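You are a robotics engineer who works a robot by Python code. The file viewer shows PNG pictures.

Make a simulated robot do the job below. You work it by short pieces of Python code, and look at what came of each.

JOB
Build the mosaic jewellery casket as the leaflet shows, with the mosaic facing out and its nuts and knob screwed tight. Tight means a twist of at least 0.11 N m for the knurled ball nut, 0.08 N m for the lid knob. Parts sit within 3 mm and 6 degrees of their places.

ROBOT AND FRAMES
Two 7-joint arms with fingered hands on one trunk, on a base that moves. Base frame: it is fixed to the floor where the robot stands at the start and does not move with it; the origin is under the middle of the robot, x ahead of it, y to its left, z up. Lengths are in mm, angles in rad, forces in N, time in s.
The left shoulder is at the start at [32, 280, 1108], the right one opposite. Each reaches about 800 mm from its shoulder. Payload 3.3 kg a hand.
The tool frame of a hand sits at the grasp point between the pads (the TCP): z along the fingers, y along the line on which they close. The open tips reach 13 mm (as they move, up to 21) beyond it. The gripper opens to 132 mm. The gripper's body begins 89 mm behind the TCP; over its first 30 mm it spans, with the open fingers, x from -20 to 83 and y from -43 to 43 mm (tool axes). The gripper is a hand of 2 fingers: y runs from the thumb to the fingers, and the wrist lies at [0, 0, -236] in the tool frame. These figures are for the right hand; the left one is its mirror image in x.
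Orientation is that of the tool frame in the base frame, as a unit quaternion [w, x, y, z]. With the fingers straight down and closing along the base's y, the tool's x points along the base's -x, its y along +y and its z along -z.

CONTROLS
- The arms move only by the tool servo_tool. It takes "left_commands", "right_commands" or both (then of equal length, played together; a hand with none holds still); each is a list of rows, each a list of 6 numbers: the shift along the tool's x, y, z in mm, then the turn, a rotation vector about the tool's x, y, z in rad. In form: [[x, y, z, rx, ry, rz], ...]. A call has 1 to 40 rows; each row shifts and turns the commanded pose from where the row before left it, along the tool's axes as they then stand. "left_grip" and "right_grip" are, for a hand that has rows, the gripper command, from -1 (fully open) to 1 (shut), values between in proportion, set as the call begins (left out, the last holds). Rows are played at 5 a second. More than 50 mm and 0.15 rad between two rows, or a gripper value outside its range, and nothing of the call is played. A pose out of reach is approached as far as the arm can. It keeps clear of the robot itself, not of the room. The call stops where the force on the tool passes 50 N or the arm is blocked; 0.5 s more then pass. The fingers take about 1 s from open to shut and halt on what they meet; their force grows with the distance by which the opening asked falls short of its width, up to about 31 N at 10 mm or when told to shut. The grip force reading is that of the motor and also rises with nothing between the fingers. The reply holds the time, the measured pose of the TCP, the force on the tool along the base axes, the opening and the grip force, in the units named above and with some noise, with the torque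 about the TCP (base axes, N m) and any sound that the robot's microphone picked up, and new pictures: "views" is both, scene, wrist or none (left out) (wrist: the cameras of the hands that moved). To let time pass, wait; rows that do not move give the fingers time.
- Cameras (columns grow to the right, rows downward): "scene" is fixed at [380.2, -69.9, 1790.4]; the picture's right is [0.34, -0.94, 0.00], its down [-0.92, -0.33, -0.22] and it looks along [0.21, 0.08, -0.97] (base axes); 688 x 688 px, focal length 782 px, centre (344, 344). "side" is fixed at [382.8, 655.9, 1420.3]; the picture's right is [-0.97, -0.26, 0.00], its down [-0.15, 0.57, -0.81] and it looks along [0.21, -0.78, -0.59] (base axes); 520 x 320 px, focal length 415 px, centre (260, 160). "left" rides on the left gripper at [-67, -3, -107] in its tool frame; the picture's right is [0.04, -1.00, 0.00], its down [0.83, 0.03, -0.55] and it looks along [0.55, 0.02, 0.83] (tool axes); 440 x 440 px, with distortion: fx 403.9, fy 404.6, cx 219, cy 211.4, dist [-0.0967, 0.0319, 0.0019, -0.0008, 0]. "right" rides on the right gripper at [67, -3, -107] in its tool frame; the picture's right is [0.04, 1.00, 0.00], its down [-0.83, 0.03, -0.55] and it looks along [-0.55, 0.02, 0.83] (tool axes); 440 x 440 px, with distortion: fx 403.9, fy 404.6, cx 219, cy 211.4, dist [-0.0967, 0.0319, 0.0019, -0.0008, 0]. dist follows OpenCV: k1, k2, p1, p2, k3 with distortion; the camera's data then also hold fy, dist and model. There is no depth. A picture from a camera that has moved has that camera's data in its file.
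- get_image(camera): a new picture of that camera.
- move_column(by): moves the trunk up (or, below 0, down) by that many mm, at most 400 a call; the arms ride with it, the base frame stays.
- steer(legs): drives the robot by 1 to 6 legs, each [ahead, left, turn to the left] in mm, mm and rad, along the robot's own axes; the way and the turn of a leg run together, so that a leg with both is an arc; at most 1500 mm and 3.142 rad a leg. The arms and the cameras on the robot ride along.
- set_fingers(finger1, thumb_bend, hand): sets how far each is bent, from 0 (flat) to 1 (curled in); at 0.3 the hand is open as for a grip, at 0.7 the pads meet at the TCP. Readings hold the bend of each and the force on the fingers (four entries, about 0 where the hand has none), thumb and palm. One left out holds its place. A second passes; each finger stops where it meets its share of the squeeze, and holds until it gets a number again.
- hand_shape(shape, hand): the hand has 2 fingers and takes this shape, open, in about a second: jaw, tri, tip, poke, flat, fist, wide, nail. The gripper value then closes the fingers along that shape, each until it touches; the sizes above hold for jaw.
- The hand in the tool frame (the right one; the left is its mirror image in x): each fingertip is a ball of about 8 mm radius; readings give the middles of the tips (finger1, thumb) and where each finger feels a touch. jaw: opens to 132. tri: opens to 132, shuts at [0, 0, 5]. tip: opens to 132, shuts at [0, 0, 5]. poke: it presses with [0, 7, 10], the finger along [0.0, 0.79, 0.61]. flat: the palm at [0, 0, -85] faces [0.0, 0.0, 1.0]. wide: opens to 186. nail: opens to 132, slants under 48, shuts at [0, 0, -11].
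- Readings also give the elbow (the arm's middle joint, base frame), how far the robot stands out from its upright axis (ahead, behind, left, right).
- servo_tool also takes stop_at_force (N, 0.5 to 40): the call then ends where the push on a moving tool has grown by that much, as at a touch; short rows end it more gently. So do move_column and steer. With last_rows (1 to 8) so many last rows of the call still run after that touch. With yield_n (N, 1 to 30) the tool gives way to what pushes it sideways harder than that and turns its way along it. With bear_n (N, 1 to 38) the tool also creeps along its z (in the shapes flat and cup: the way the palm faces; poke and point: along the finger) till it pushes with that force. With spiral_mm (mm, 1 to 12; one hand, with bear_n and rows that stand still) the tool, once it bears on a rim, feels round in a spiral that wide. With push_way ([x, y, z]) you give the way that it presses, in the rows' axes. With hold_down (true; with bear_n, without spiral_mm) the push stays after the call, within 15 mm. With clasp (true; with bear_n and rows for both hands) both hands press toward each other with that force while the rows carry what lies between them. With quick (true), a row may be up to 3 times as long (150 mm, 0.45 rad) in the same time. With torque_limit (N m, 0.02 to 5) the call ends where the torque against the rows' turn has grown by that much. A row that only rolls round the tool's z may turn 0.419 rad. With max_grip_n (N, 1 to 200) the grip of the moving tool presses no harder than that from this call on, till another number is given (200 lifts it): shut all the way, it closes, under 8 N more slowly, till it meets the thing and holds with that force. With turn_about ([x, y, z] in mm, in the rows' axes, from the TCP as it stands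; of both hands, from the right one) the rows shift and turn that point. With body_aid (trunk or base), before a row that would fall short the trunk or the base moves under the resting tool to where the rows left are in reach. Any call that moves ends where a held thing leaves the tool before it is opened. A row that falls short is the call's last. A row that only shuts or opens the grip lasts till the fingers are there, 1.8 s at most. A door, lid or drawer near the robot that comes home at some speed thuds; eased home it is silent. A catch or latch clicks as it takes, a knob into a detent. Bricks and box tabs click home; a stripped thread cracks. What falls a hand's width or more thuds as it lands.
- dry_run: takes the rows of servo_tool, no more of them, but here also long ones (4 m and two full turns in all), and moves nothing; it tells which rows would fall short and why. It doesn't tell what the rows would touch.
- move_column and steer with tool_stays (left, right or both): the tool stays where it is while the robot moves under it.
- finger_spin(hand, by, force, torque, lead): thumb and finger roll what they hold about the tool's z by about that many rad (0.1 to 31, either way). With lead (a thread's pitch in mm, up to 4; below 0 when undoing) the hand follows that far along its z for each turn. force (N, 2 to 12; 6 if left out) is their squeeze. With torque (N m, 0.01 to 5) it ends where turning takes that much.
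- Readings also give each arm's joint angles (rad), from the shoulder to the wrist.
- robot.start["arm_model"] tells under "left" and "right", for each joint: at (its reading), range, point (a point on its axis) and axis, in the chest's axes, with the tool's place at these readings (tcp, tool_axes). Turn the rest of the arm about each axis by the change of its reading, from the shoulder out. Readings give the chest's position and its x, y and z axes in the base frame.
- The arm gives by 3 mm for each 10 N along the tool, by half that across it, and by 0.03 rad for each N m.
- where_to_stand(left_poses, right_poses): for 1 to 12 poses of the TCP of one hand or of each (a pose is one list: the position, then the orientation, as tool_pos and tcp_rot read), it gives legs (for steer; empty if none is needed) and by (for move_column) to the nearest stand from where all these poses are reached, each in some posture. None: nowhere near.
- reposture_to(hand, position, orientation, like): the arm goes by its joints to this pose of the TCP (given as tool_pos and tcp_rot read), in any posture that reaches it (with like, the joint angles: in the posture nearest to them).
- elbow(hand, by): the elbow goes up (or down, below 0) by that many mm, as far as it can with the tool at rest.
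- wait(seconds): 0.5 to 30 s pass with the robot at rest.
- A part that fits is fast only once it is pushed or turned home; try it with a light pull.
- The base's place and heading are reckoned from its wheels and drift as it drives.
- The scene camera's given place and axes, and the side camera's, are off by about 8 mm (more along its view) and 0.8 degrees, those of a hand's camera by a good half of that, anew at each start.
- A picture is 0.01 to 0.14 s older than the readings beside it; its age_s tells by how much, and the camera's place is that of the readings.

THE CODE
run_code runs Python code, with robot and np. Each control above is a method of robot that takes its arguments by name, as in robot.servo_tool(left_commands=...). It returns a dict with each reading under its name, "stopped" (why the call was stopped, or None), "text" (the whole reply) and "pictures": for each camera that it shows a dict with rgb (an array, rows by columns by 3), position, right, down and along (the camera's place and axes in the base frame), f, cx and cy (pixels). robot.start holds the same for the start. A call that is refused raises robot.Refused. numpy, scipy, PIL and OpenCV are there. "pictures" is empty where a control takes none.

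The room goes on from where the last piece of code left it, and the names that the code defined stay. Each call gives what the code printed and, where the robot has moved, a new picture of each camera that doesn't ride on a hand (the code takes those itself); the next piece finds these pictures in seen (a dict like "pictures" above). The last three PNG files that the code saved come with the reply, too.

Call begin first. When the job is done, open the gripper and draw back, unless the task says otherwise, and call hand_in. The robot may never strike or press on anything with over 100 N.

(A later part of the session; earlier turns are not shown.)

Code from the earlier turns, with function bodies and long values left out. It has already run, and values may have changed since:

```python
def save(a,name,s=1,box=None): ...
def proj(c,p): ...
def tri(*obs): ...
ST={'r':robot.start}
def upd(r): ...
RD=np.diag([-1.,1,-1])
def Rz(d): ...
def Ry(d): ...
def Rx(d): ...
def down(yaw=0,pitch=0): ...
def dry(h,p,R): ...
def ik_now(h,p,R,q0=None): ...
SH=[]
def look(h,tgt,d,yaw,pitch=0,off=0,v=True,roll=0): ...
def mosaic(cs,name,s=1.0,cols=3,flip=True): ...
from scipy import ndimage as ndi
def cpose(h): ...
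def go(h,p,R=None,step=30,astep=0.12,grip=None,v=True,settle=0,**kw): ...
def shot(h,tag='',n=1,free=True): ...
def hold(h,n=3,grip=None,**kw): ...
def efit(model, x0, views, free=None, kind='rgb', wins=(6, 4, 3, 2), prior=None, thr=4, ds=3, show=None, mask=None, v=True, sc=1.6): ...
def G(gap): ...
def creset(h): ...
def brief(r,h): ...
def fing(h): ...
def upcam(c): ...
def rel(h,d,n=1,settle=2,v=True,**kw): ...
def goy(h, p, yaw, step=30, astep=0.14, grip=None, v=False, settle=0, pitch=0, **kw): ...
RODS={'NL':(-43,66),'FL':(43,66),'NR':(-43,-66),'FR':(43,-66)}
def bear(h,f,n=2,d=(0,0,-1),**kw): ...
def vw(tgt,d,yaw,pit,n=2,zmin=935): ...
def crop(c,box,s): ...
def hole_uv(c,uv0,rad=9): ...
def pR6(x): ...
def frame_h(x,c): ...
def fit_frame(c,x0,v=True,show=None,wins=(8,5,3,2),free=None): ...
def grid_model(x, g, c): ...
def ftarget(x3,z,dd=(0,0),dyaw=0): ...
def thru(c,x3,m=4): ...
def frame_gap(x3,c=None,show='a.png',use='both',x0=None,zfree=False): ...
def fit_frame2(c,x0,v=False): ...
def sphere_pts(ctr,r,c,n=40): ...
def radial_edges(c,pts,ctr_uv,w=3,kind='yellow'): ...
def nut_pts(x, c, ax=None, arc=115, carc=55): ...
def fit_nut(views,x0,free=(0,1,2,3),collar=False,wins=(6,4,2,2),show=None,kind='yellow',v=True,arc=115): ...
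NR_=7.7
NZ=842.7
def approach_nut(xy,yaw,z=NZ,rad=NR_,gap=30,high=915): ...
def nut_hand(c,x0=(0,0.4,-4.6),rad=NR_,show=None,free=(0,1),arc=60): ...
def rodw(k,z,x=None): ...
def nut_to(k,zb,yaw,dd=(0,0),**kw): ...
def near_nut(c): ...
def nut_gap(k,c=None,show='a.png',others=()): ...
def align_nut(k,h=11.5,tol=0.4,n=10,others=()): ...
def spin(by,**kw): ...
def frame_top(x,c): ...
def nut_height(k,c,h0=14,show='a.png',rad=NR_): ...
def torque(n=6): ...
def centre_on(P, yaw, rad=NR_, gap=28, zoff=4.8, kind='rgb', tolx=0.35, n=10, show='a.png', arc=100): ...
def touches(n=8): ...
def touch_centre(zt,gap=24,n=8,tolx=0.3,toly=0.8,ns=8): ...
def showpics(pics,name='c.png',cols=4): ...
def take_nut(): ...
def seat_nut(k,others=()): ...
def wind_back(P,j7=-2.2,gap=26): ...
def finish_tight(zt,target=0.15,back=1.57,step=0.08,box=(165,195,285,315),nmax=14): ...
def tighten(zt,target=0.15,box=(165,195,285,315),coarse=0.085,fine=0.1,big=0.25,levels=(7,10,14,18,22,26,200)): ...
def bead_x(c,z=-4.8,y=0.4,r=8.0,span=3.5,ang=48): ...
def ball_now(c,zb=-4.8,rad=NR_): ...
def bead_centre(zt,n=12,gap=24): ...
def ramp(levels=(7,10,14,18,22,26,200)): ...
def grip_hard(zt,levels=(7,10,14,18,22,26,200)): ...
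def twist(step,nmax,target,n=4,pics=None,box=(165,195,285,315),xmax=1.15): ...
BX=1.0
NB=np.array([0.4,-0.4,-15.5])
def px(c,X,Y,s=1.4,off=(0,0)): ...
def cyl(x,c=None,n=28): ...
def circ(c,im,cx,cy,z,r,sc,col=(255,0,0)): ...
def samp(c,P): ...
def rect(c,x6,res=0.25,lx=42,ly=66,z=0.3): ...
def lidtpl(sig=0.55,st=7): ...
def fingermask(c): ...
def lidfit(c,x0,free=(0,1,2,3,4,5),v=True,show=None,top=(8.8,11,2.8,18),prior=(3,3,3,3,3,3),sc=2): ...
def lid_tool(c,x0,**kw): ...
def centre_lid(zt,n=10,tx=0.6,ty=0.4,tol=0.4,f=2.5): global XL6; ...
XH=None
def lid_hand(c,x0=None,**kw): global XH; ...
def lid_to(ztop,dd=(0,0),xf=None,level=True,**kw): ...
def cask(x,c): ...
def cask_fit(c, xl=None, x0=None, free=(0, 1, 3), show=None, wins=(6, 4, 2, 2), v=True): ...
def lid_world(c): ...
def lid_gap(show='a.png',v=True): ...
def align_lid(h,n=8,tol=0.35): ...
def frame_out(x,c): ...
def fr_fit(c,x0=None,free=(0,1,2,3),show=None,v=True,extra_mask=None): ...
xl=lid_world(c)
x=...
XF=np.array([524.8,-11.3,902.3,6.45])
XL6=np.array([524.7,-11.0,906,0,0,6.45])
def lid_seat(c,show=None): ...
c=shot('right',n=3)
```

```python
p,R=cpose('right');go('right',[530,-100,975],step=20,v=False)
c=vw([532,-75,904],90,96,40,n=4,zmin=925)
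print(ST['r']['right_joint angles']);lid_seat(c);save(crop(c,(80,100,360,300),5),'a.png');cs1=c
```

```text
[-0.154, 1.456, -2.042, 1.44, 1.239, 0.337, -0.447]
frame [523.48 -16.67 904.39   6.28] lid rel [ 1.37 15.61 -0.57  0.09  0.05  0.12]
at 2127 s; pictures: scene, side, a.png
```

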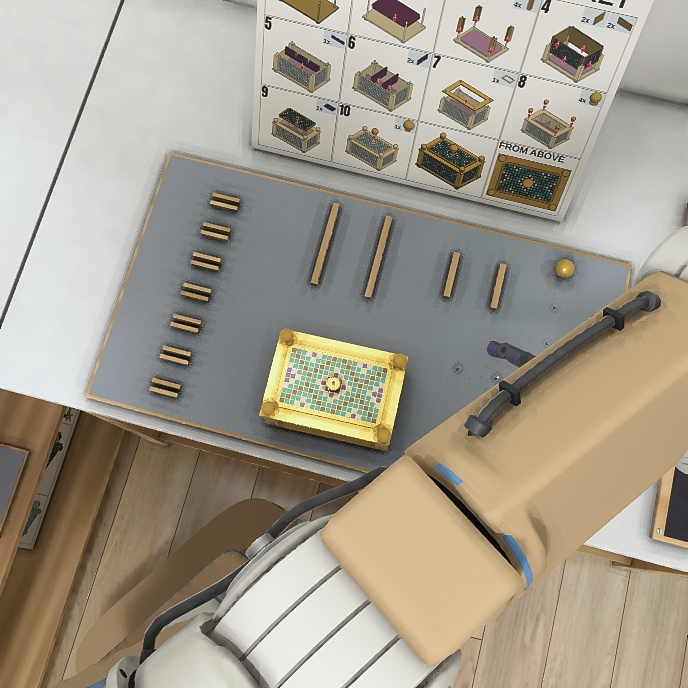

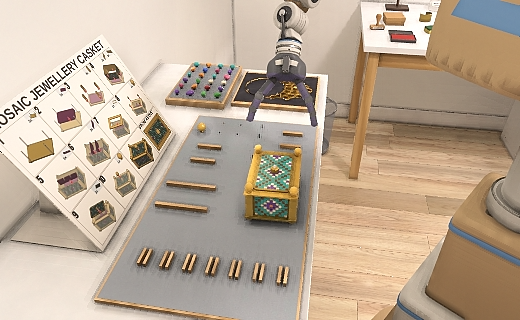

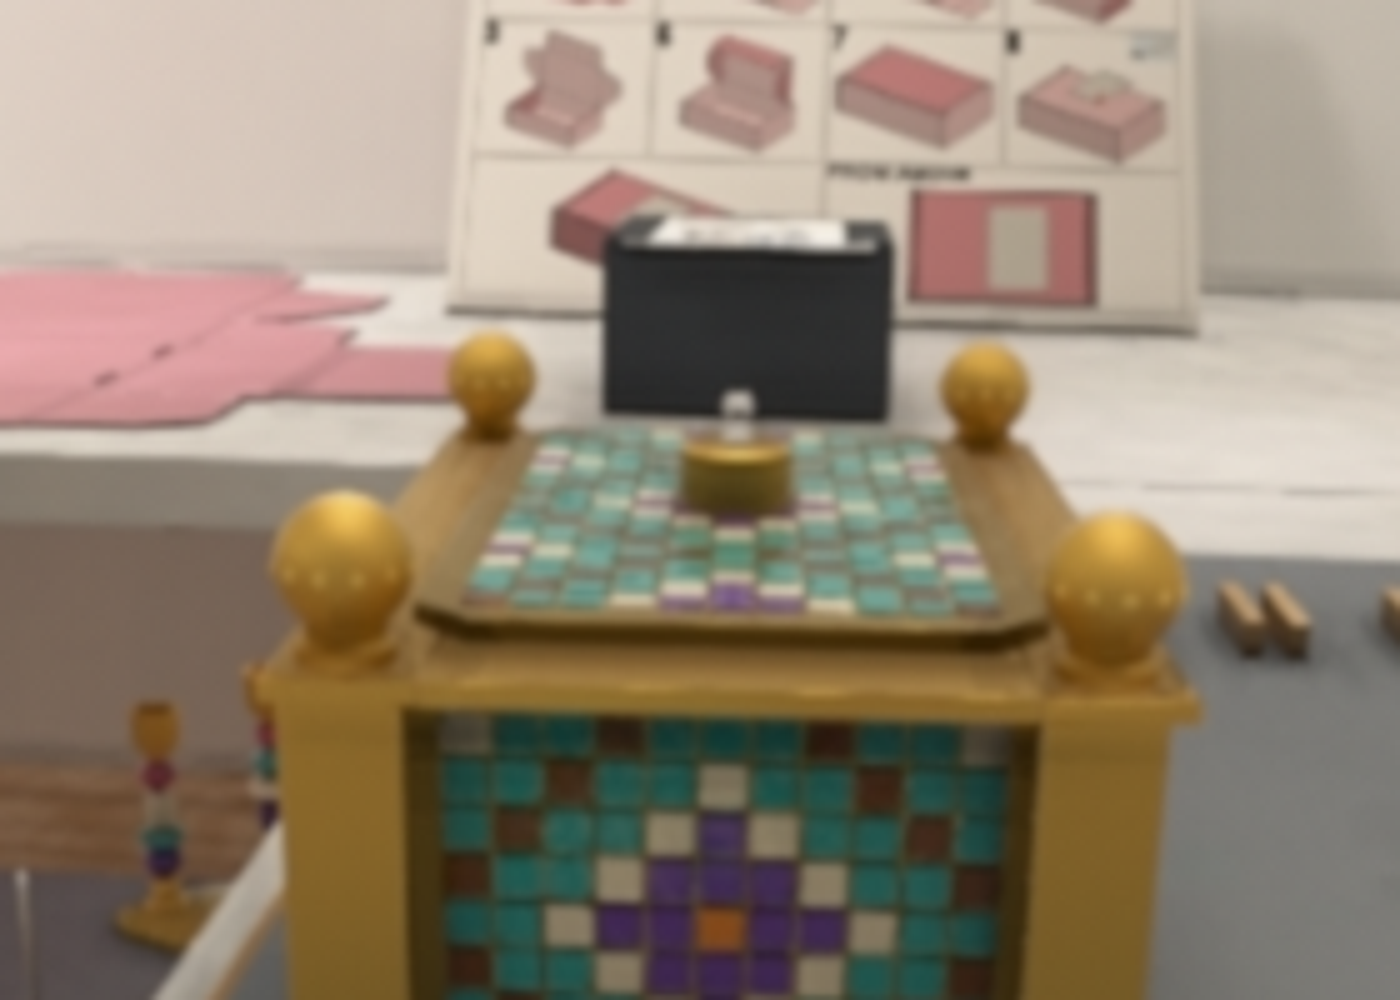

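```python
goy('right',[600,-200,990],95,step=25,v=True)
for yaw in (5,50,95):
    for z in (960,850):
        q,e,mg,el=ik_now('right',np.array([775,-227,z],float),down(yaw),ST['r']['right_joint angles']);print(yaw,z,np.round(q,2),'e %.1f mg %.2f'%(e,mg))
for tgt,d,yaw,pit in [([775,-227,842],110,5,0),([775,-227,842],110,50,5),([775,-227,842],110,95,0),([775,-227,842],100,5,20)]:
    p,R=look('right',tgt,d,yaw,pit);print(p,dry('right',p,R)[:120])
```

```text
t2129 r cmd[ 600.4 -200.3  989.8] meas[ 601.6 -201.2  989.1] yaw94.8 tilt0.3 F[0.0, -0.8, 0.5] M[0.01, -0.02, 0.0] gap131.9 gf0.0 
5 960 [ 0.05  1.58 -0.92  0.98 -0.8   0.45  0.56] e 0.0 mg 0.66
5 850 [ 0.48  1.14 -1.79  0.39 -0.38  0.74  0.81] e 0.0 mg 0.36
50 960 [-0.06  1.59 -0.81  0.98 -0.8   0.45 -0.22] e 0.0 mg 0.67
50 850 [ 0.48  1.14 -1.79  0.39 -0.38  0.74  0.02] e 0.0 mg 0.36
95 960 [-0.15  1.59 -0.73  0.99 -0.79  0.45 -0.99] e 0.0 mg 0.68
95 850 [ 0.48  1.14 -1.79  0.39 -0.38  0.74 -0.76] e 0.0 mg 0.36
[ 699.07  -233.643  952.   ] every row is in reach
right fingertips at the last pose, as now bent (base frame): [[691.0, -159.0, 946.0], [705.0, -307
[ 720.031 -292.51   944.938] every row is in reach
right fingertips at the last pose, as now bent (base frame): [[662.0, -243.0, 939.0], [777.0, -339
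[ 781.643 -302.93   952.   ] every row is in reach
right fingertips at the last pose, as now bent (base frame): [[707.0, -308.0, 946.0], [855.0, -295
[ 675.756 -235.683  912.158] every row is in reach
right fingertips at the last pose, as now bent (base frame): [[670.0, -160.0, 907.0], [682.0, -309
at 2129 s; pictures: scene, side
```

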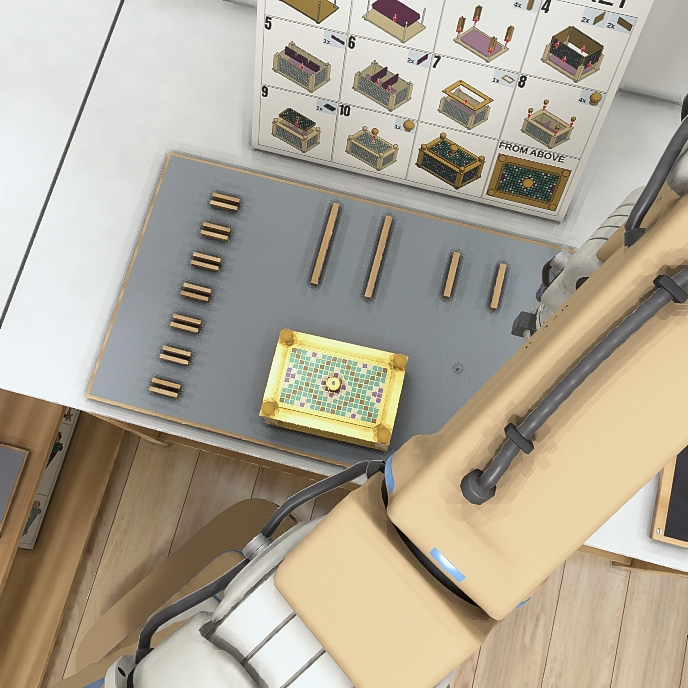

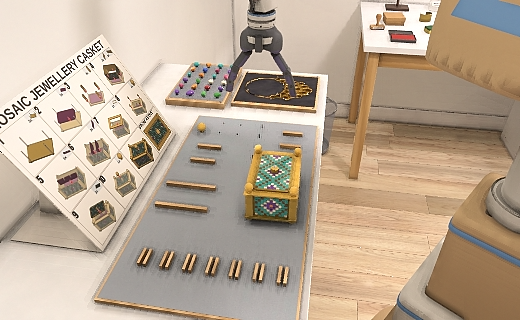

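```python
hold('right',4,grip=G(60))
KV=[]
for tgt,d,yaw,pit in [([775,-227,842],110,95,0),([775,-227,842],80,50,5),([775,-227,842],60,5,25)]:
    c=vw(tgt,d,yaw,pit,n=3,zmin=870)
    if c is not None:KV.append(c)
mosaic(KV,'a.png',1.4,3)
save(crop(KV[-1],(150,150,290,290),7),'b.png')
```

```text
t2131 r cmd[ 600.4 -200.3  989.8] meas[ 601.6 -201.2  989.1] yaw94.9 tilt0.2 F[0.03, 0.04, -0.01] M[0.02, 0.0, 0.01] gap59.5 gf0.1 
   (tracking reset) [ 5.213  1.176 -2.176] [-0.004  0.004  0.001]
   (tracking reset) [-5.171 -0.164  1.964] [-0.    -0.007  0.002]
at 2138 s; pictures: scene, side, a.png, b.png
```

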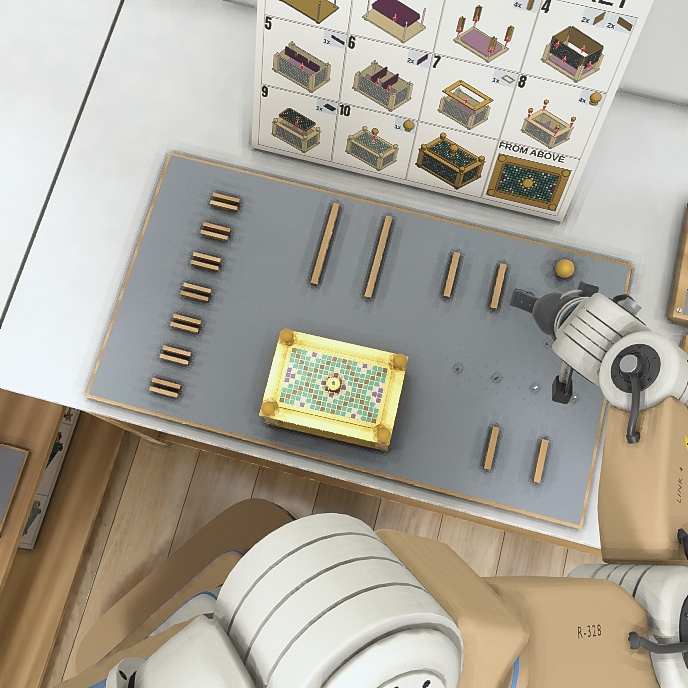

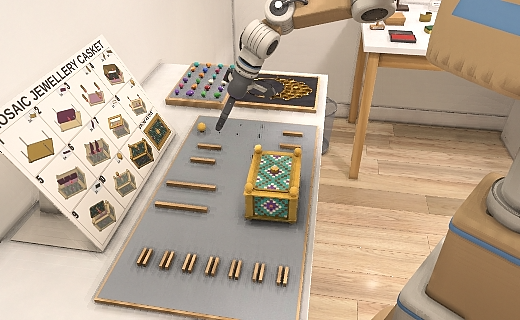

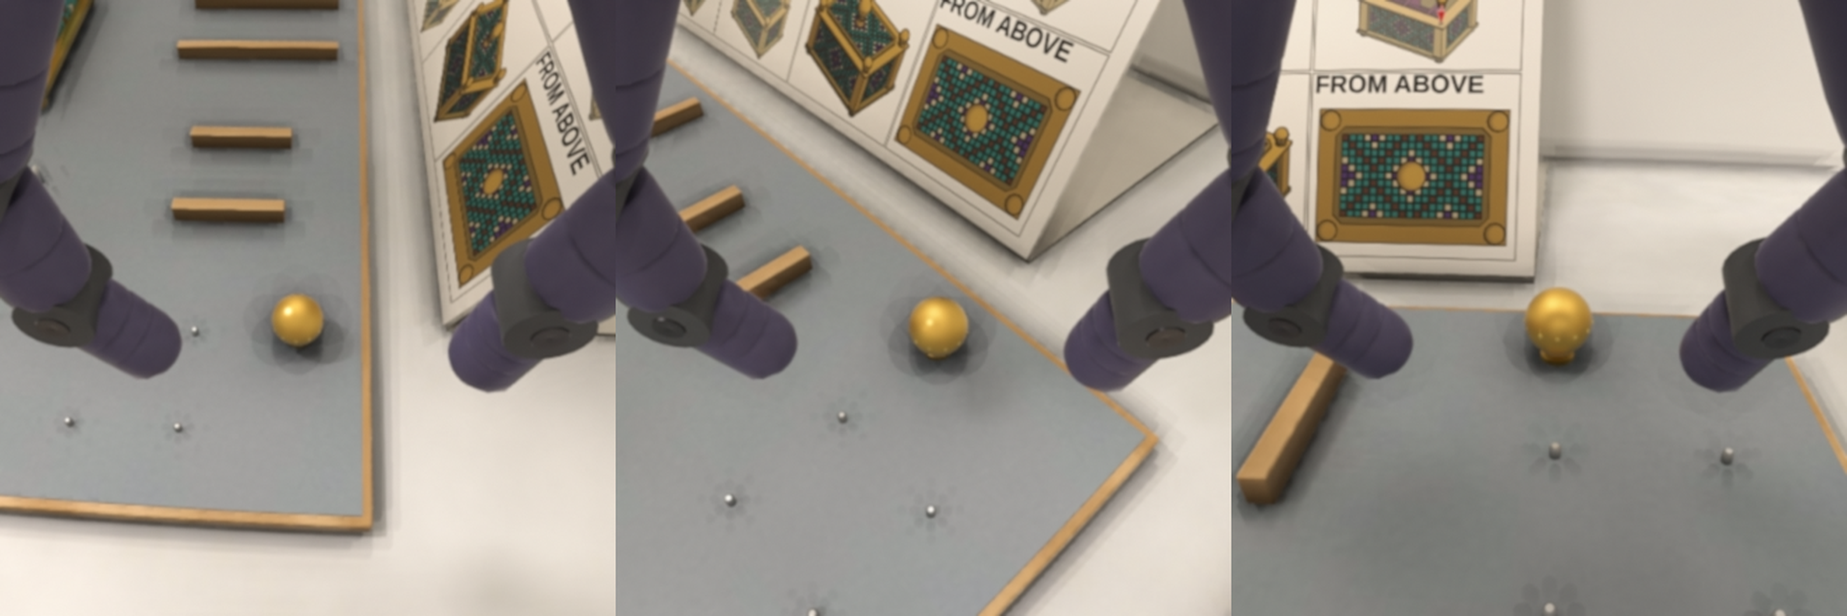

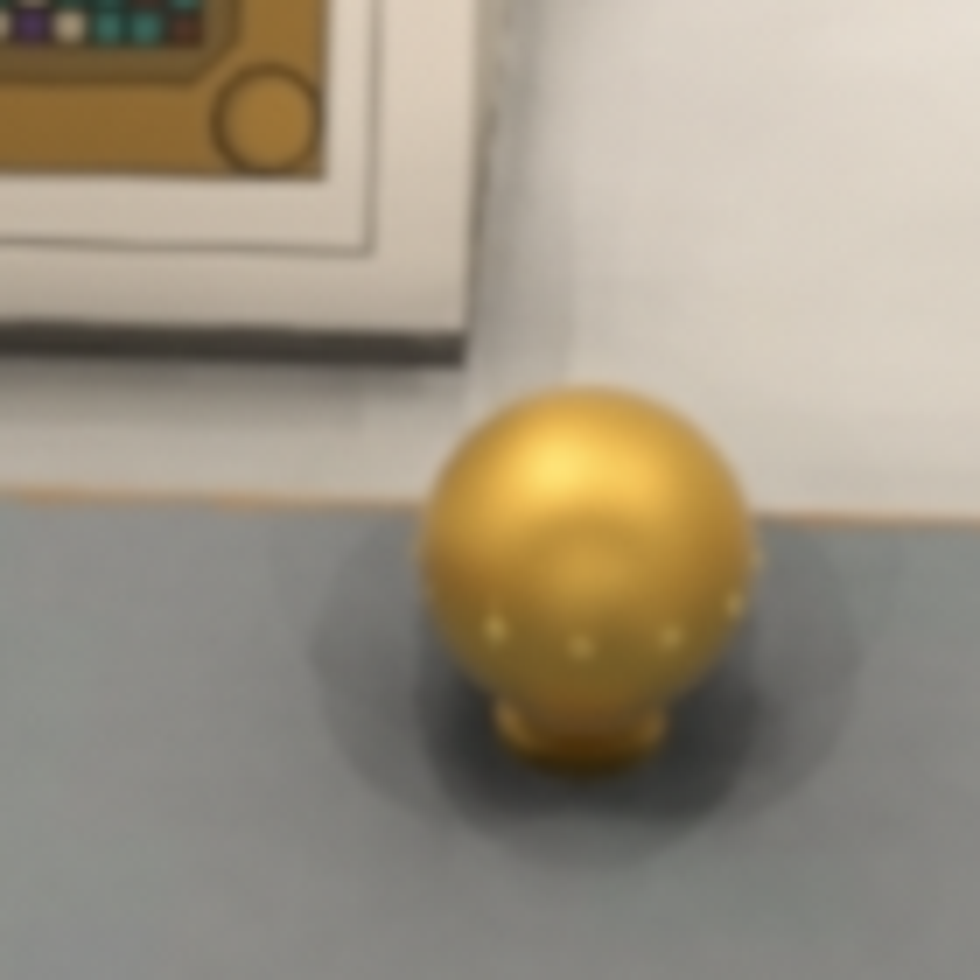

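```python
print(NB,NR_,NZ,BX)
us=[px(KV[0],297,319),px(KV[1],938,326,off=(616,0)),px(KV[2],1558,319,off=(1232,0))]
PK,res=tri(*[(c,*u) for c,u in zip(KV,us)]);print(PK,res)
xk=fit_nut(KV,[*PK,11,5.8,13],show='a.png')
for c in KV: print(fit_nut([c],xk,free=(0,1,3),v=False))
c=KV[-1];xx=fit_nut([c],xk,free=(0,1,3),v=False);sc=8
im=circ(c,None,xx[0],xx[1],xx[2],xx[3],sc);im=circ(c,im,xx[0],xx[1],xx[2]-13,5.8,sc,(0,0,255));im=circ(c,im,xx[0],xx[1],xx[2]-15,5.0,sc,(0,255,0))
u=((439-proj(c,xx[:3]))*sc).astype(int);save(im[u[1]-260:u[1]+340,u[0]-300:u[0]+300],'b.png',1.5)
```

```text
[  0.4  -0.4 -15.5] 7.7 842.7 1.0
[ 769.975 -228.76   844.928] [0.5, 0.3, 0.8]
nut [ 770.08  -228.645  844.646   11.006    5.8     13.   ] n [31, 31, 31] res 0.32
[ 770.012 -229.239  844.646   10.989    5.8     13.   ]
[ 769.996 -228.839  844.646   11.07     5.8     13.   ]
[ 770.487 -228.377  844.646   11.064    5.8     13.   ]
at 2138 s; pictures: a.png, b.png
```

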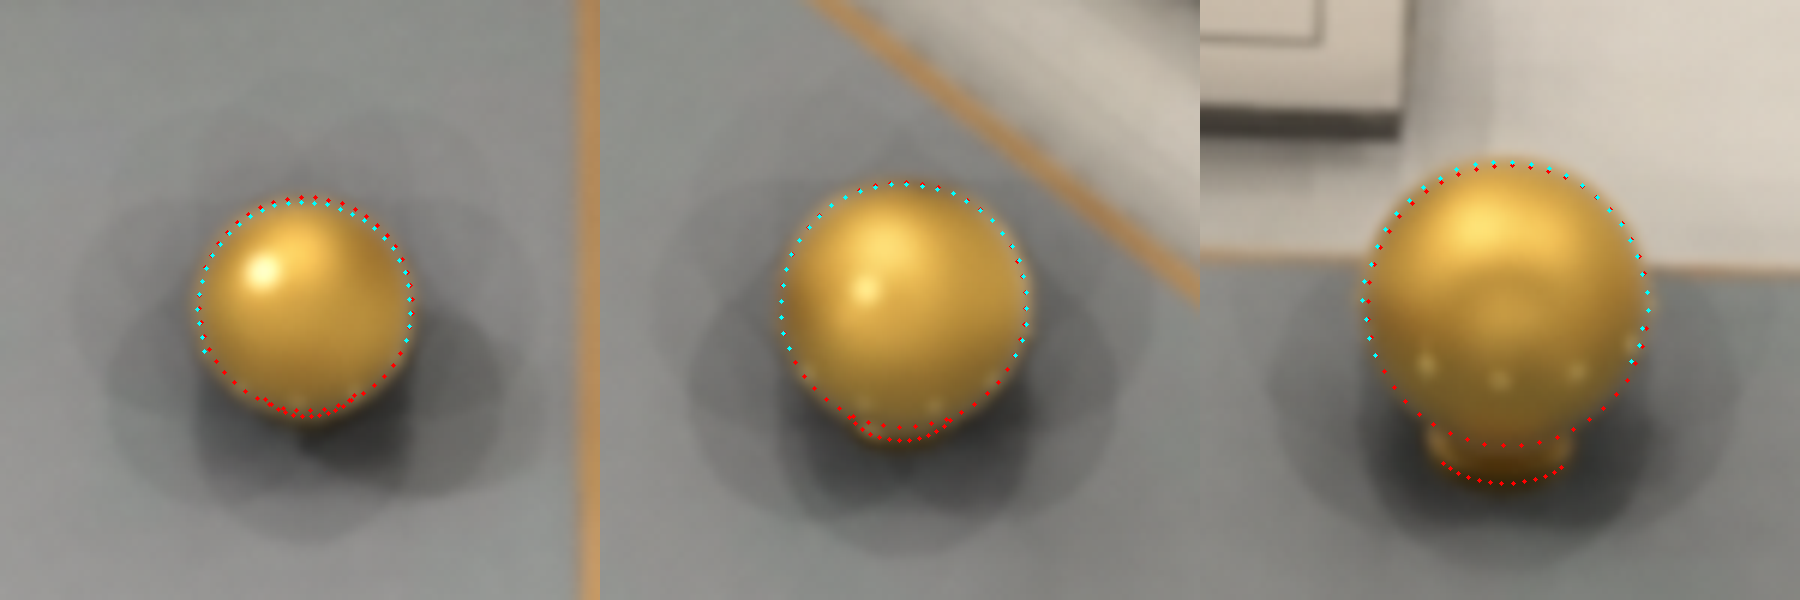

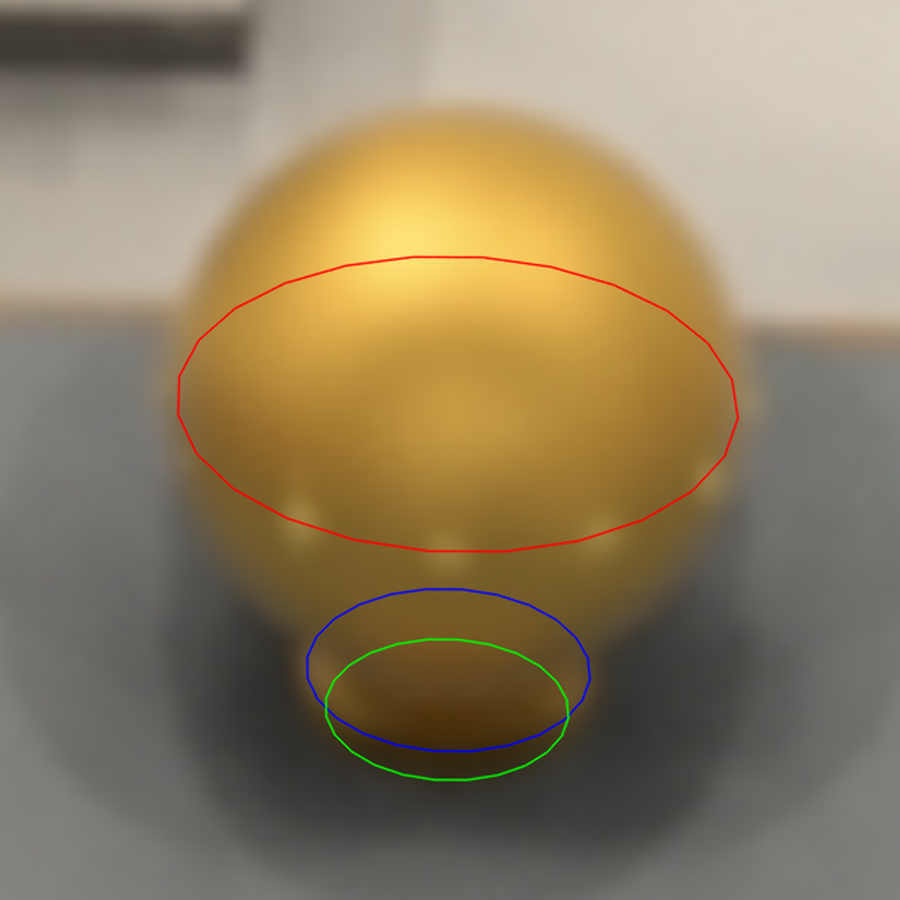

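```python
print(ST['r']['right_joint angles'])
go('right',[735,-230,915],down(5),step=15,astep=0.08,grip=G(40),v=False)
print(dry('right',[525,-11,960],down(96))[:300])
KZ=844.9;KR=11.0
x,t,c0=approach_nut((770.1,-228.7),5,z=KZ,rad=KR,gap=36,high=910)
print(ST['r']['right_joint angles']);print(dry('right',[525,-11,960],down(96))[:300])
```

```text
[-0.712, 0.449, 0.955, 1.51, -0.812, -0.639, -0.4]
every row is in reach
right fingertips at the last pose, as now bent (base frame): [[497.0, -13.0, 955.0], [553.0, -7.0, 955.0]]
nut [ 771.18  -227.939  844.9     11.       6.      11.   ] n [31] res 0.15
t2145 r cmd[ 771.1 -228.   849.9] meas[ 770.8 -228.1  849.9] yaw5.2 tilt0.3 F[0.31, 0.01, 0.25] M[-0.01, -0.04, -0.01] gap34.6 gf0.2 
nut in tool [ 0.945  0.273 -4.99 ]
nut in tool [ 0.204 -0.951 -5.01 ]
nut in tool [-0.01  -0.941 -5.333]
nut in tool [ 0.035  1.049 -4.232]
   tips [[-0.3, 26.0, 4.3], [0.5, -25.2, 4.8]] touch None ff [0.1, 0.0, 0.0, 0.1, 0.1, 0.0]
nut [ 771.209 -228.388  844.9     11.202    6.      11.   ] n [31] res 0.06
[0.086, 0.899, 1.066, 0.274, -0.634, -1.044, -1.281]
right hand would fall short: row 11 (row 11: joint 6 at its end (1 is at the shoulder); short by 21.0 mm and 0.105 rad; another posture of the arm reaches the last pose; with body_aid the robot looks for a place from which the rows are in reach)
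right fingertips at the last pose, as now bent (base f
at 2147 s; pictures: scene, side, a.png
```

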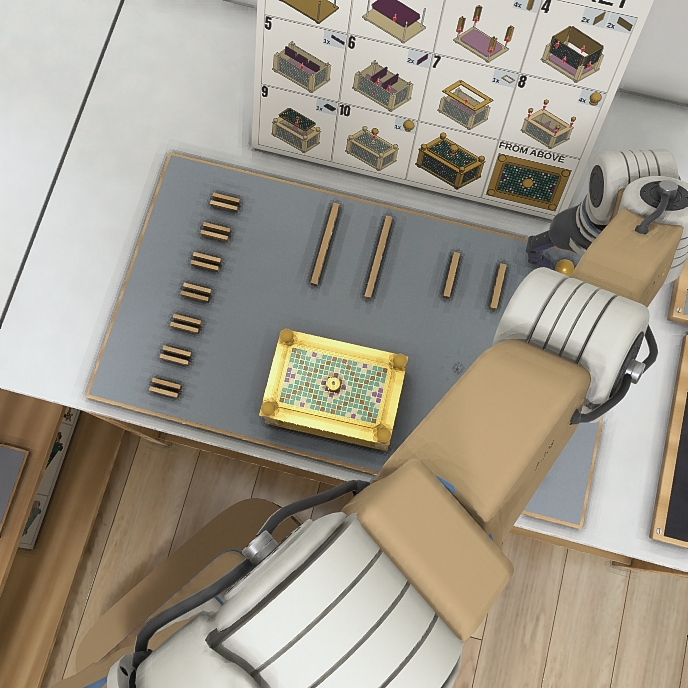

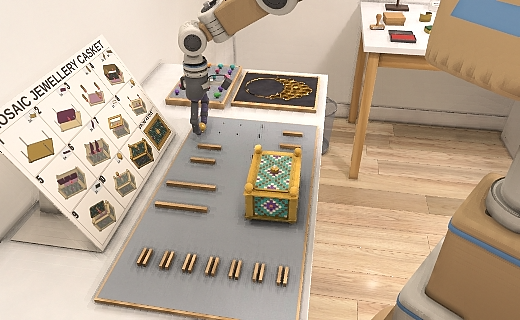

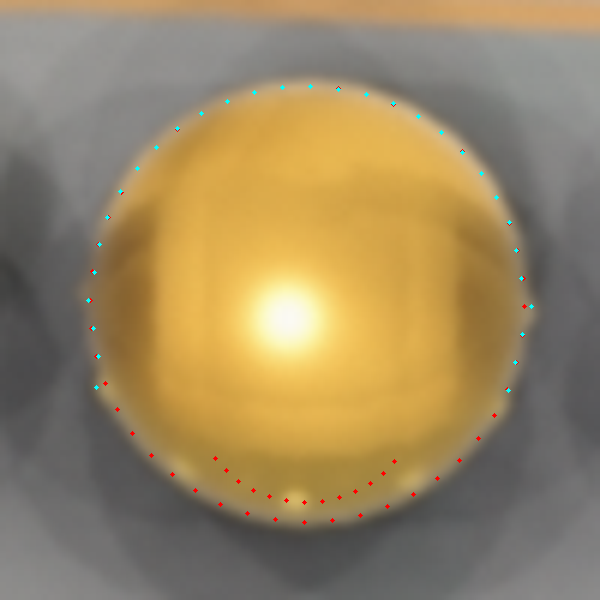

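```python
p,R=cpose('right');go('right',[p[0],p[1],930],step=15,v=False)
r=go('right',[660,-300,1040],down(5),step=25)
q,e,mg,el=ik_now('right',np.array([660,-300,1040.]),down(5),[0.05,1.58,-0.92,0.98,-0.8,0.45,0.56]);print(q,e,mg,el,ST['r']['right_joint angles'])
r=upd(robot.reposture_to(hand='right',position=[660,-300,1040],orientation=list(ST['r']['right_tcp_rot']),like=[float(a) for a in q]));creset('right')
print(brief(r,'right'),r['right_joint angles'],r['stopped'])
print(dry('right',[771,-228,850],down(5))[:300])
```

```text
+ {'right hand out of reach, approached as far as the arm can': 'row 5 (row 5: joint 6 at its end (1 is at the shoulder); short by 21.0 mm and 0.0 rad)'}
   (tracking reset) [ 43.676  26.004 -45.003] [ 0.002 -0.    -0.004]
t2152 r cmd[ 703.7 -274.   995. ] meas[ 703.7 -274.   995. ] yaw5.3 tilt0.0 F[0.1, -0.5, 0.0] M[0.01, 0.0, 0.01] gap34.6 gf0.0 
[-0.007  2.118 -1.643  1.738  0.073  0.378  0.964] 1.6711480876210585e-13 0.4480070298348422 [  14.437 -543.897  127.923] [0.072, 0.483, 1.569, 1.522, -0.162, -2.009, -2.021]
t2158 r cmd[ 659.8 -299.9 1040.4] meas[ 659.9 -299.5 1040.1] yaw5.5 tilt0.3 F[-0.9, -1.1, 0.4] M[-0.01, 0.02, -0.05] gap35.3 gf0.1  [0.051, 2.119, -1.669, 1.74, 0.038, 0.372, 0.93] None
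every row is in reach
right fingertips at the last pose, as now bent (base frame): [[769.0, -202.0, 845.0], [773.0, -254.0, 845.0]]
at 2158 s; pictures: scene, side
```

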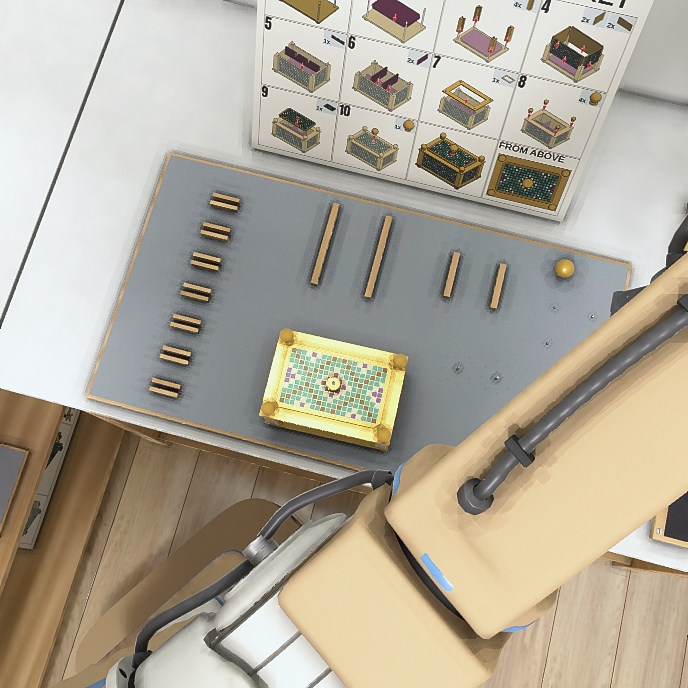

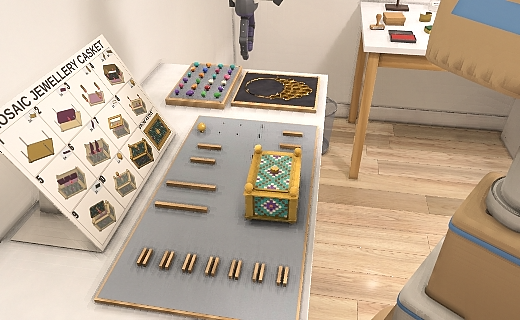

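```python
KR=11.2
go('right',[735,-235,950],down(5),step=20,v=False)
x,t,c0=approach_nut((770.8,-228.4),5,z=KZ,rad=KR,gap=32,high=910)
print(ST['r']['right_joint angles']);print(dry('right',[525,-11,960],down(96))[:300])
```

```text
nut [ 770.79  -228.742  844.9     11.2      6.      11.   ] n [31] res 0.06
t2165 r cmd[ 770.9 -229.1  850.3] meas[ 771.4 -230.6  851.6] yaw4.8 tilt0.2 F[-0.1, 0.0, 0.08] M[-0.01, 0.01, -0.01] gap32.0 gf0.1 
nut in tool [-0.053  1.677 -6.237]
nut in tool [-0.598 -0.059 -5.712]
nut in tool [ 0.721  0.431 -4.318]
nut in tool [-0.056  0.018 -4.653]
   tips [[0.1, 24.1, 5.6], [-0.1, -25.2, 5.3]] touch None ff [0.0, 0.0, 0.0, 0.1, 0.0, 0.0]
nut [ 770.937 -228.38   844.9     11.161    6.      11.   ] n [31] res 0.13
[0.428, 1.098, -1.564, 0.283, -0.588, 0.723, 0.56]
every row is in reach
right fingertips at the last pose, as now bent (base frame): [[500.0, -16.0, 953.0], [548.0, -10.0, 954.0]]
at 2168 s; pictures: scene, side, a.png
```

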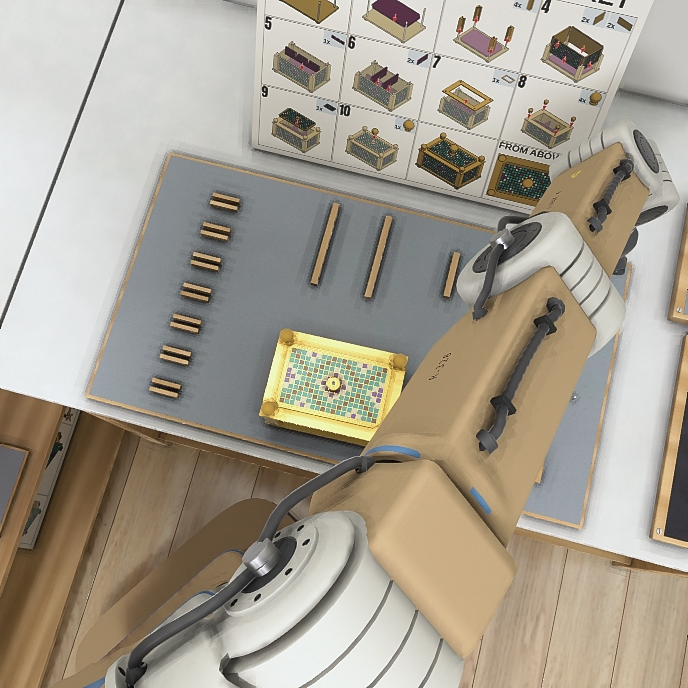

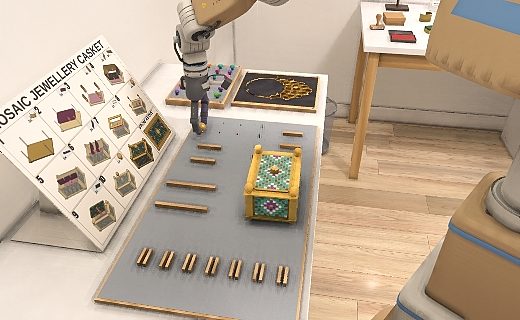

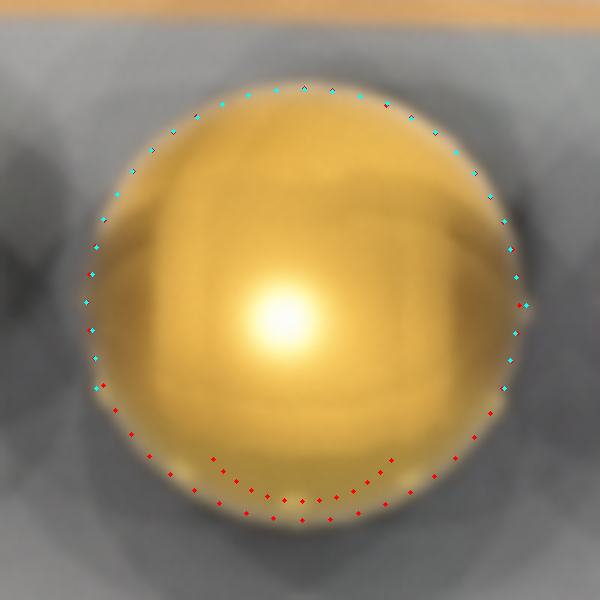

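```python
hold('right',3,grip=G(27))
for i in range(8):
    c=shot('right',n=2);x=fit_nut([c],x,free=(0,1),wins=(5,3,2,2),v=False)
    t=RD@c['Rt'].T@(x[:3]-c['tcp']);print('knob in tool',t)
    err=t-[0.3,0.55,-4.9]
    if abs(err[0])<0.5 and abs(err[1])<0.35 and abs(err[2])<0.7:break
    rel('right',c['Rt']@RD@err*0.7+[0,0,0.3*(-1)**i],1,v=False,stop_at_force=3)
c0=c;box=(160,180,290,310)
r=hold('right',7,grip=1,max_grip_n=6);fing('right');c1=shot('right',n=3)
print(nut_hand(c1,x0=(0.3,0.5,-4.9),rad=KR))
save(np.hstack([crop(cc,box,6) for cc in(c0,c1)]),'a.png')
```

```text
t2169 r cmd[ 770.8 -228.7  849.4] meas[ 771.1 -228.3  849.7] yaw4.7 tilt0.2 F[0.52, -0.09, -0.2] M[0.0, 0.02, 0.0] gap26.8 gf0.0 
knob in tool [ 0.045  0.101 -4.649]
knob in tool [ 0.15   0.098 -4.802]
knob in tool [ 0.098  0.094 -4.723]
knob in tool [ 0.286  1.033 -5.266]
knob in tool [ 1.265  0.469 -4.936]
knob in tool [ 0.484  0.359 -4.921]
t2175 r cmd[ 770.9 -229.3  849.8] meas[ 769.7 -229.6  849.8] yaw4.7 tilt0.2 F[-0.13, -0.23, -0.01] M[0.0, -0.04, 0.02] gap18.8 gf6.1 
   tips [[-0.1, 18.0, 4.7], [-0.5, -18.5, 5.1]] touch [[-0.2, 12.7, 4.6], [-0.3, -10.8, 4.9]] ff [5.2, 0.0, 0.0, 0.0, 5.5, 0.0]
nut [ 0.762  0.912 -4.9   11.2    5.8   10.   ] n [16] res 0.08
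[ 0.762  0.912 -4.9   11.2    5.8   10.   ]
at 2175 s; pictures: scene, side, a.png
```

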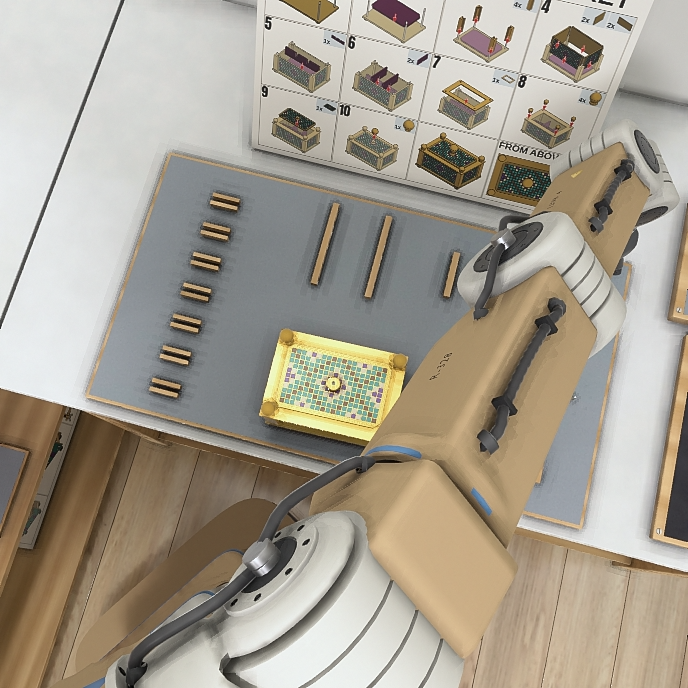

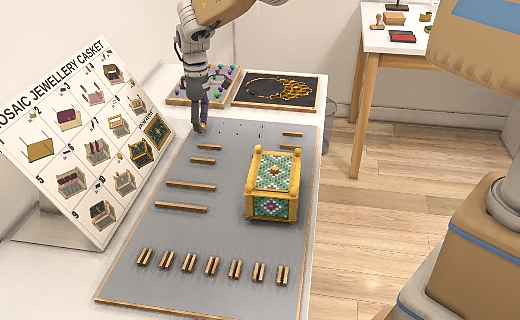

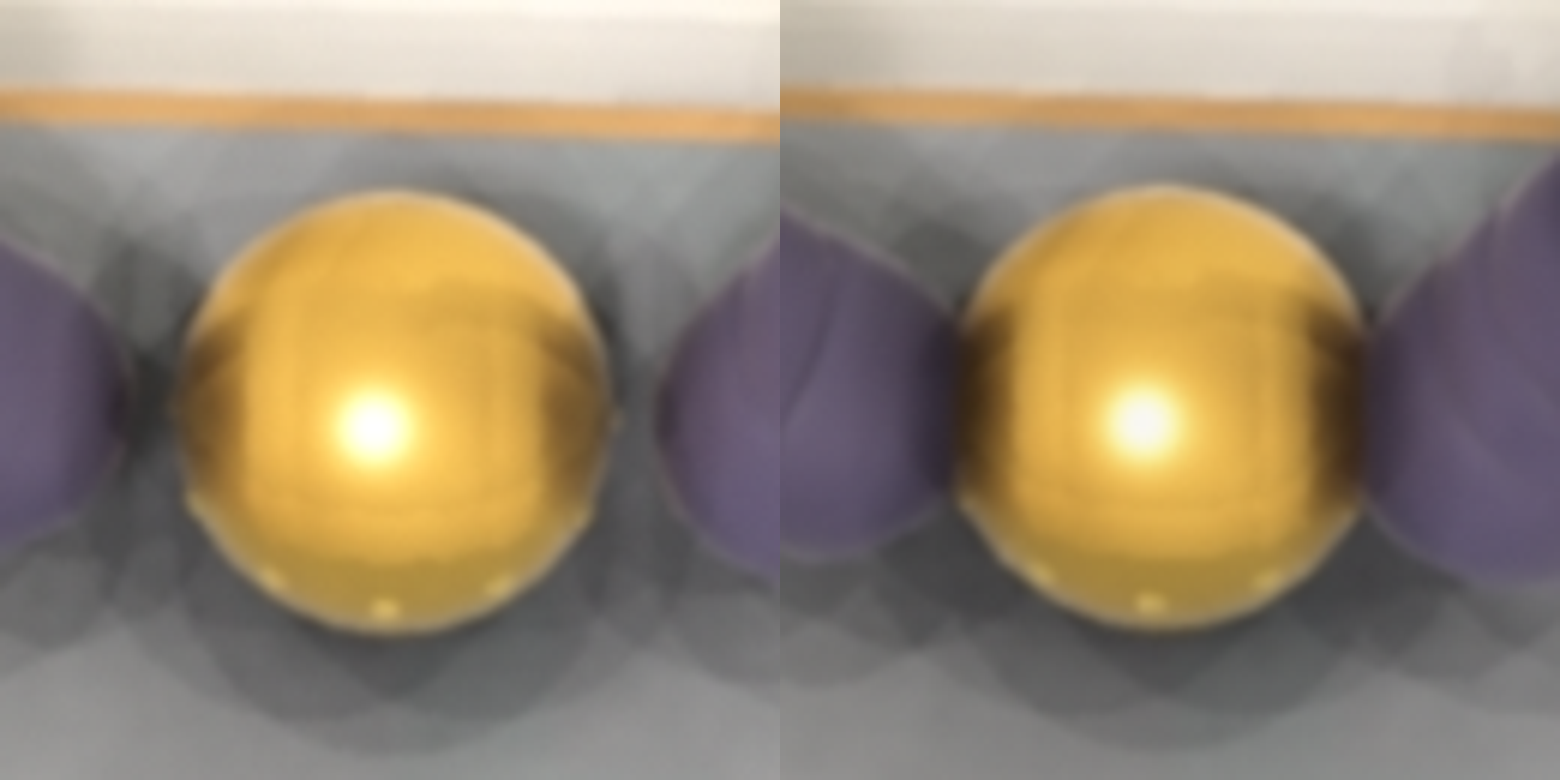

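```python
def knob_beads(c,ctr,x0=(0,0,0),Rb=11.5,v=True,show=None):
    # c: camera in any frame; returns rx, ry (lean, deg), spin phase
    g=c['rgb'].astype(np.float32);g=g[...,1]*0.5+g[...,2];th=ndi.gaussian_filter(g,0.8)-ndi.gaussian_filter(g,2.0)
    vd=c['position']-ctr;vd/=np.linalg.norm(vd);best=(-1e9,)
    for ph in np.arange(0,30,1.0):
        a=np.radians(ph+np.arange(12)*30);B0=np.c_[np.cos(a),np.sin(a),a*0];B0=B0[B0@vd>0.34]
        for rx in np.arange(-10,10.1,1.0):
            for ry in np.arange(-10,10.1,1.0):
                B=B0@(Rx(rx)@Ry(ry)).T*Rb+ctr;u=proj(c,B);s=ndi.map_coordinates(th,[u[:,1],u[:,0]],order=1).mean()
                if s>best[0]:best=(s,rx,ry,ph,u)
    if v:print('beads score %.1f rx %.0f ry %.0f phase %.0f'%best[:4])
    return best
r=rel('right',[0,0,18],6,settle=3,stop_at_force=4)
c2=shot('right',n=3);T,F=touches(10);print('touch',T,'F',F)
for cc in(c0,c1,c2):
    k=nut_hand(cc,x0=(0.5,0.7,-4.9),rad=KR);b=knob_beads(upcam(cc),k[:3])
save(np.hstack([crop(cc,box,6) for cc in(c1,c2)]),'a.png')
```

```text
t2177 r cmd[ 771.  -229.2  868. ] meas[ 771.8 -228.4  869.5] yaw5.2 tilt0.3 F[0.07, 0.06, -0.12] M[0.01, -0.01, -0.01] gap18.5 gf6.0 
touch [-0.64   0.475  5.03 ] F [0.126 0.27  0.571]
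nut [ 0.463  0.337 -4.9   11.2    5.8   10.   ] n [16] res 0.07
beads score 18.7 rx 1 ry -1 phase 0
nut [ 0.762  0.912 -4.9   11.2    5.8   10.   ] n [16] res 0.08
beads score 17.4 rx -1 ry -2 phase 0
nut [ 0.58   0.928 -4.9   11.2    5.8   10.   ] n [15] res 0.05
beads score 10.2 rx -2 ry 3 phase 29
at 2180 s; pictures: scene, side, a.png
```

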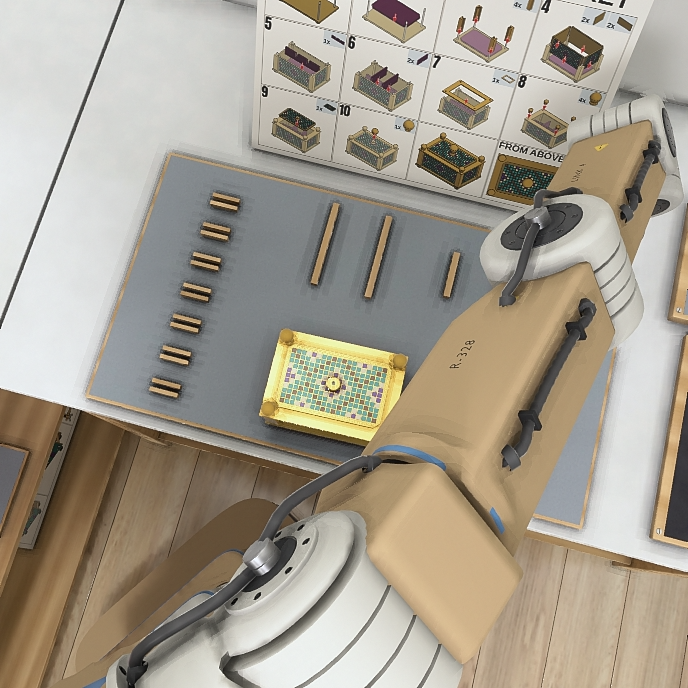

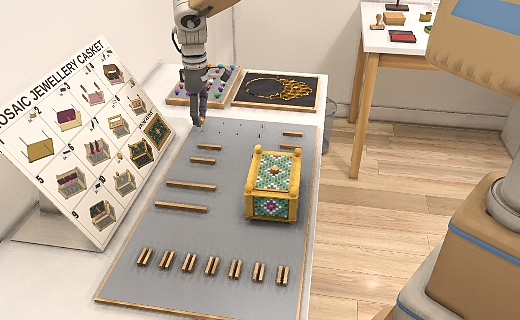

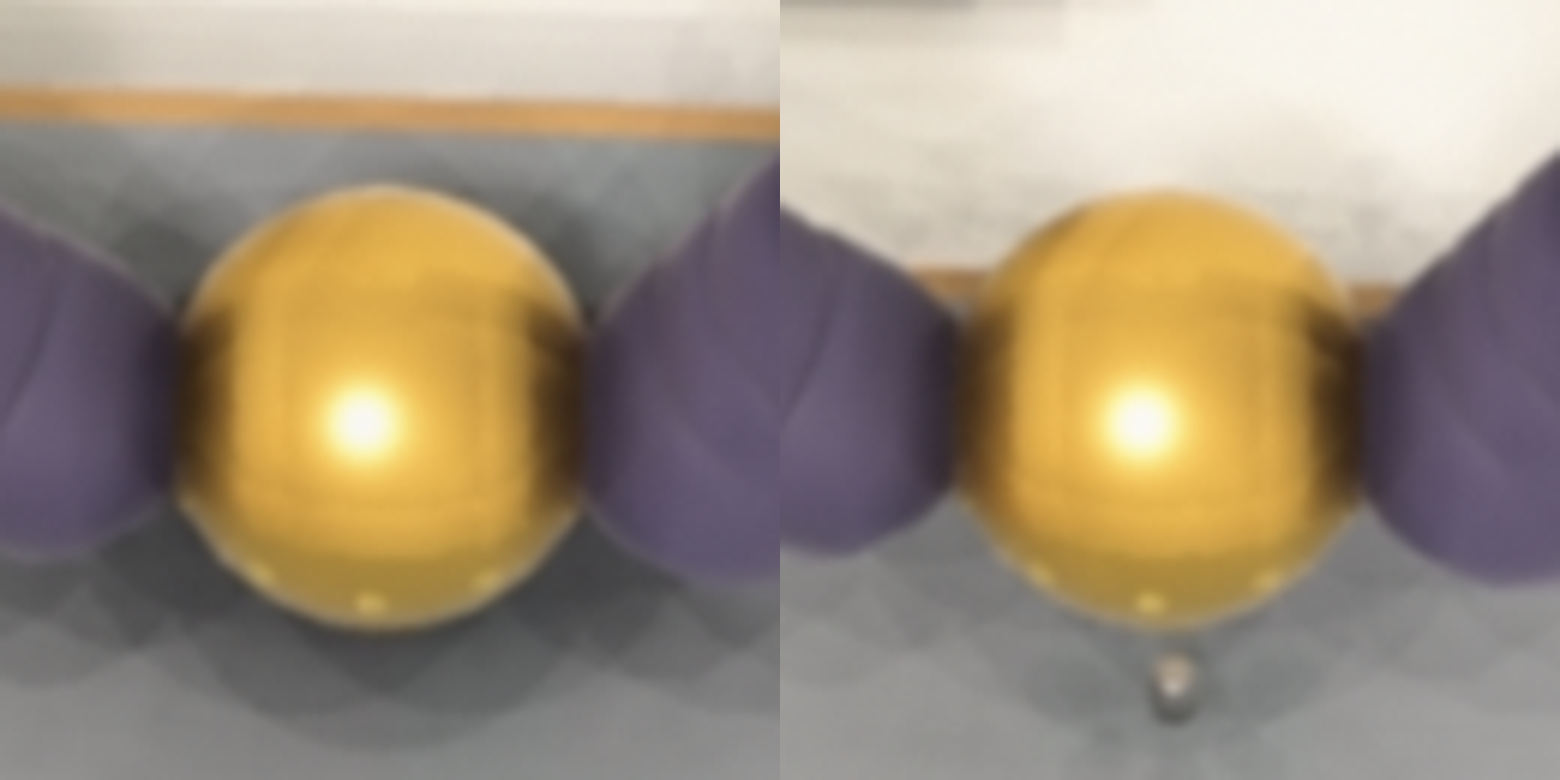

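```python
KC=np.array([0.7,0.92,-4.9]);KD=13.6
p,R=cpose('right');go('right',[p[0]-15,p[1],965],step=12,v=False)
r=go('right',[620,-110,970],down(95),step=20,astep=0.1)
print(dry('right',[525,-11,965],down(186))[:200])
r=goy('right',[524.7,-11,962],186,step=15,astep=0.1,settle=3,v=True);print(r['right_joint angles'])
c=shot('right',n=2);k=nut_hand(c,x0=KC,rad=KR)
xl=lidfit(c,XL6,show='a.png')
```

```text
t2186 r cmd[ 620.  -110.2  969.9] meas[ 620.2 -112.1  968.9] yaw95.1 tilt0.3 F[0.6, 0.5, -0.3] M[0.02, -0.01, 0.0] gap18.1 gf6.0 
every row is in reach
right fingertips at the last pose, as now bent (base frame): [[527.0, -28.0, 960.0], [523.0, 7.0, 960.0]]
t2190 r cmd[524.5 -10.9 962. ] meas[523.4 -10.5 961.6] yaw-173.7 tilt0.1 F[0.02, 0.27, -0.9] M[0.0, -0.04, 0.0] gap18.6 gf5.8 
[-1.14, 2.007, 0.216, 2.283, -0.663, -0.408, -1.367]
nut [ 0.365 -0.083 -4.9   11.2    5.8   10.   ] n [12] res 0.36
lid [525.07 -11.44 906.43   0.25  -0.11   6.3 ] n 13505 res 0.45
at 2190 s; pictures: scene, side, a.png
```

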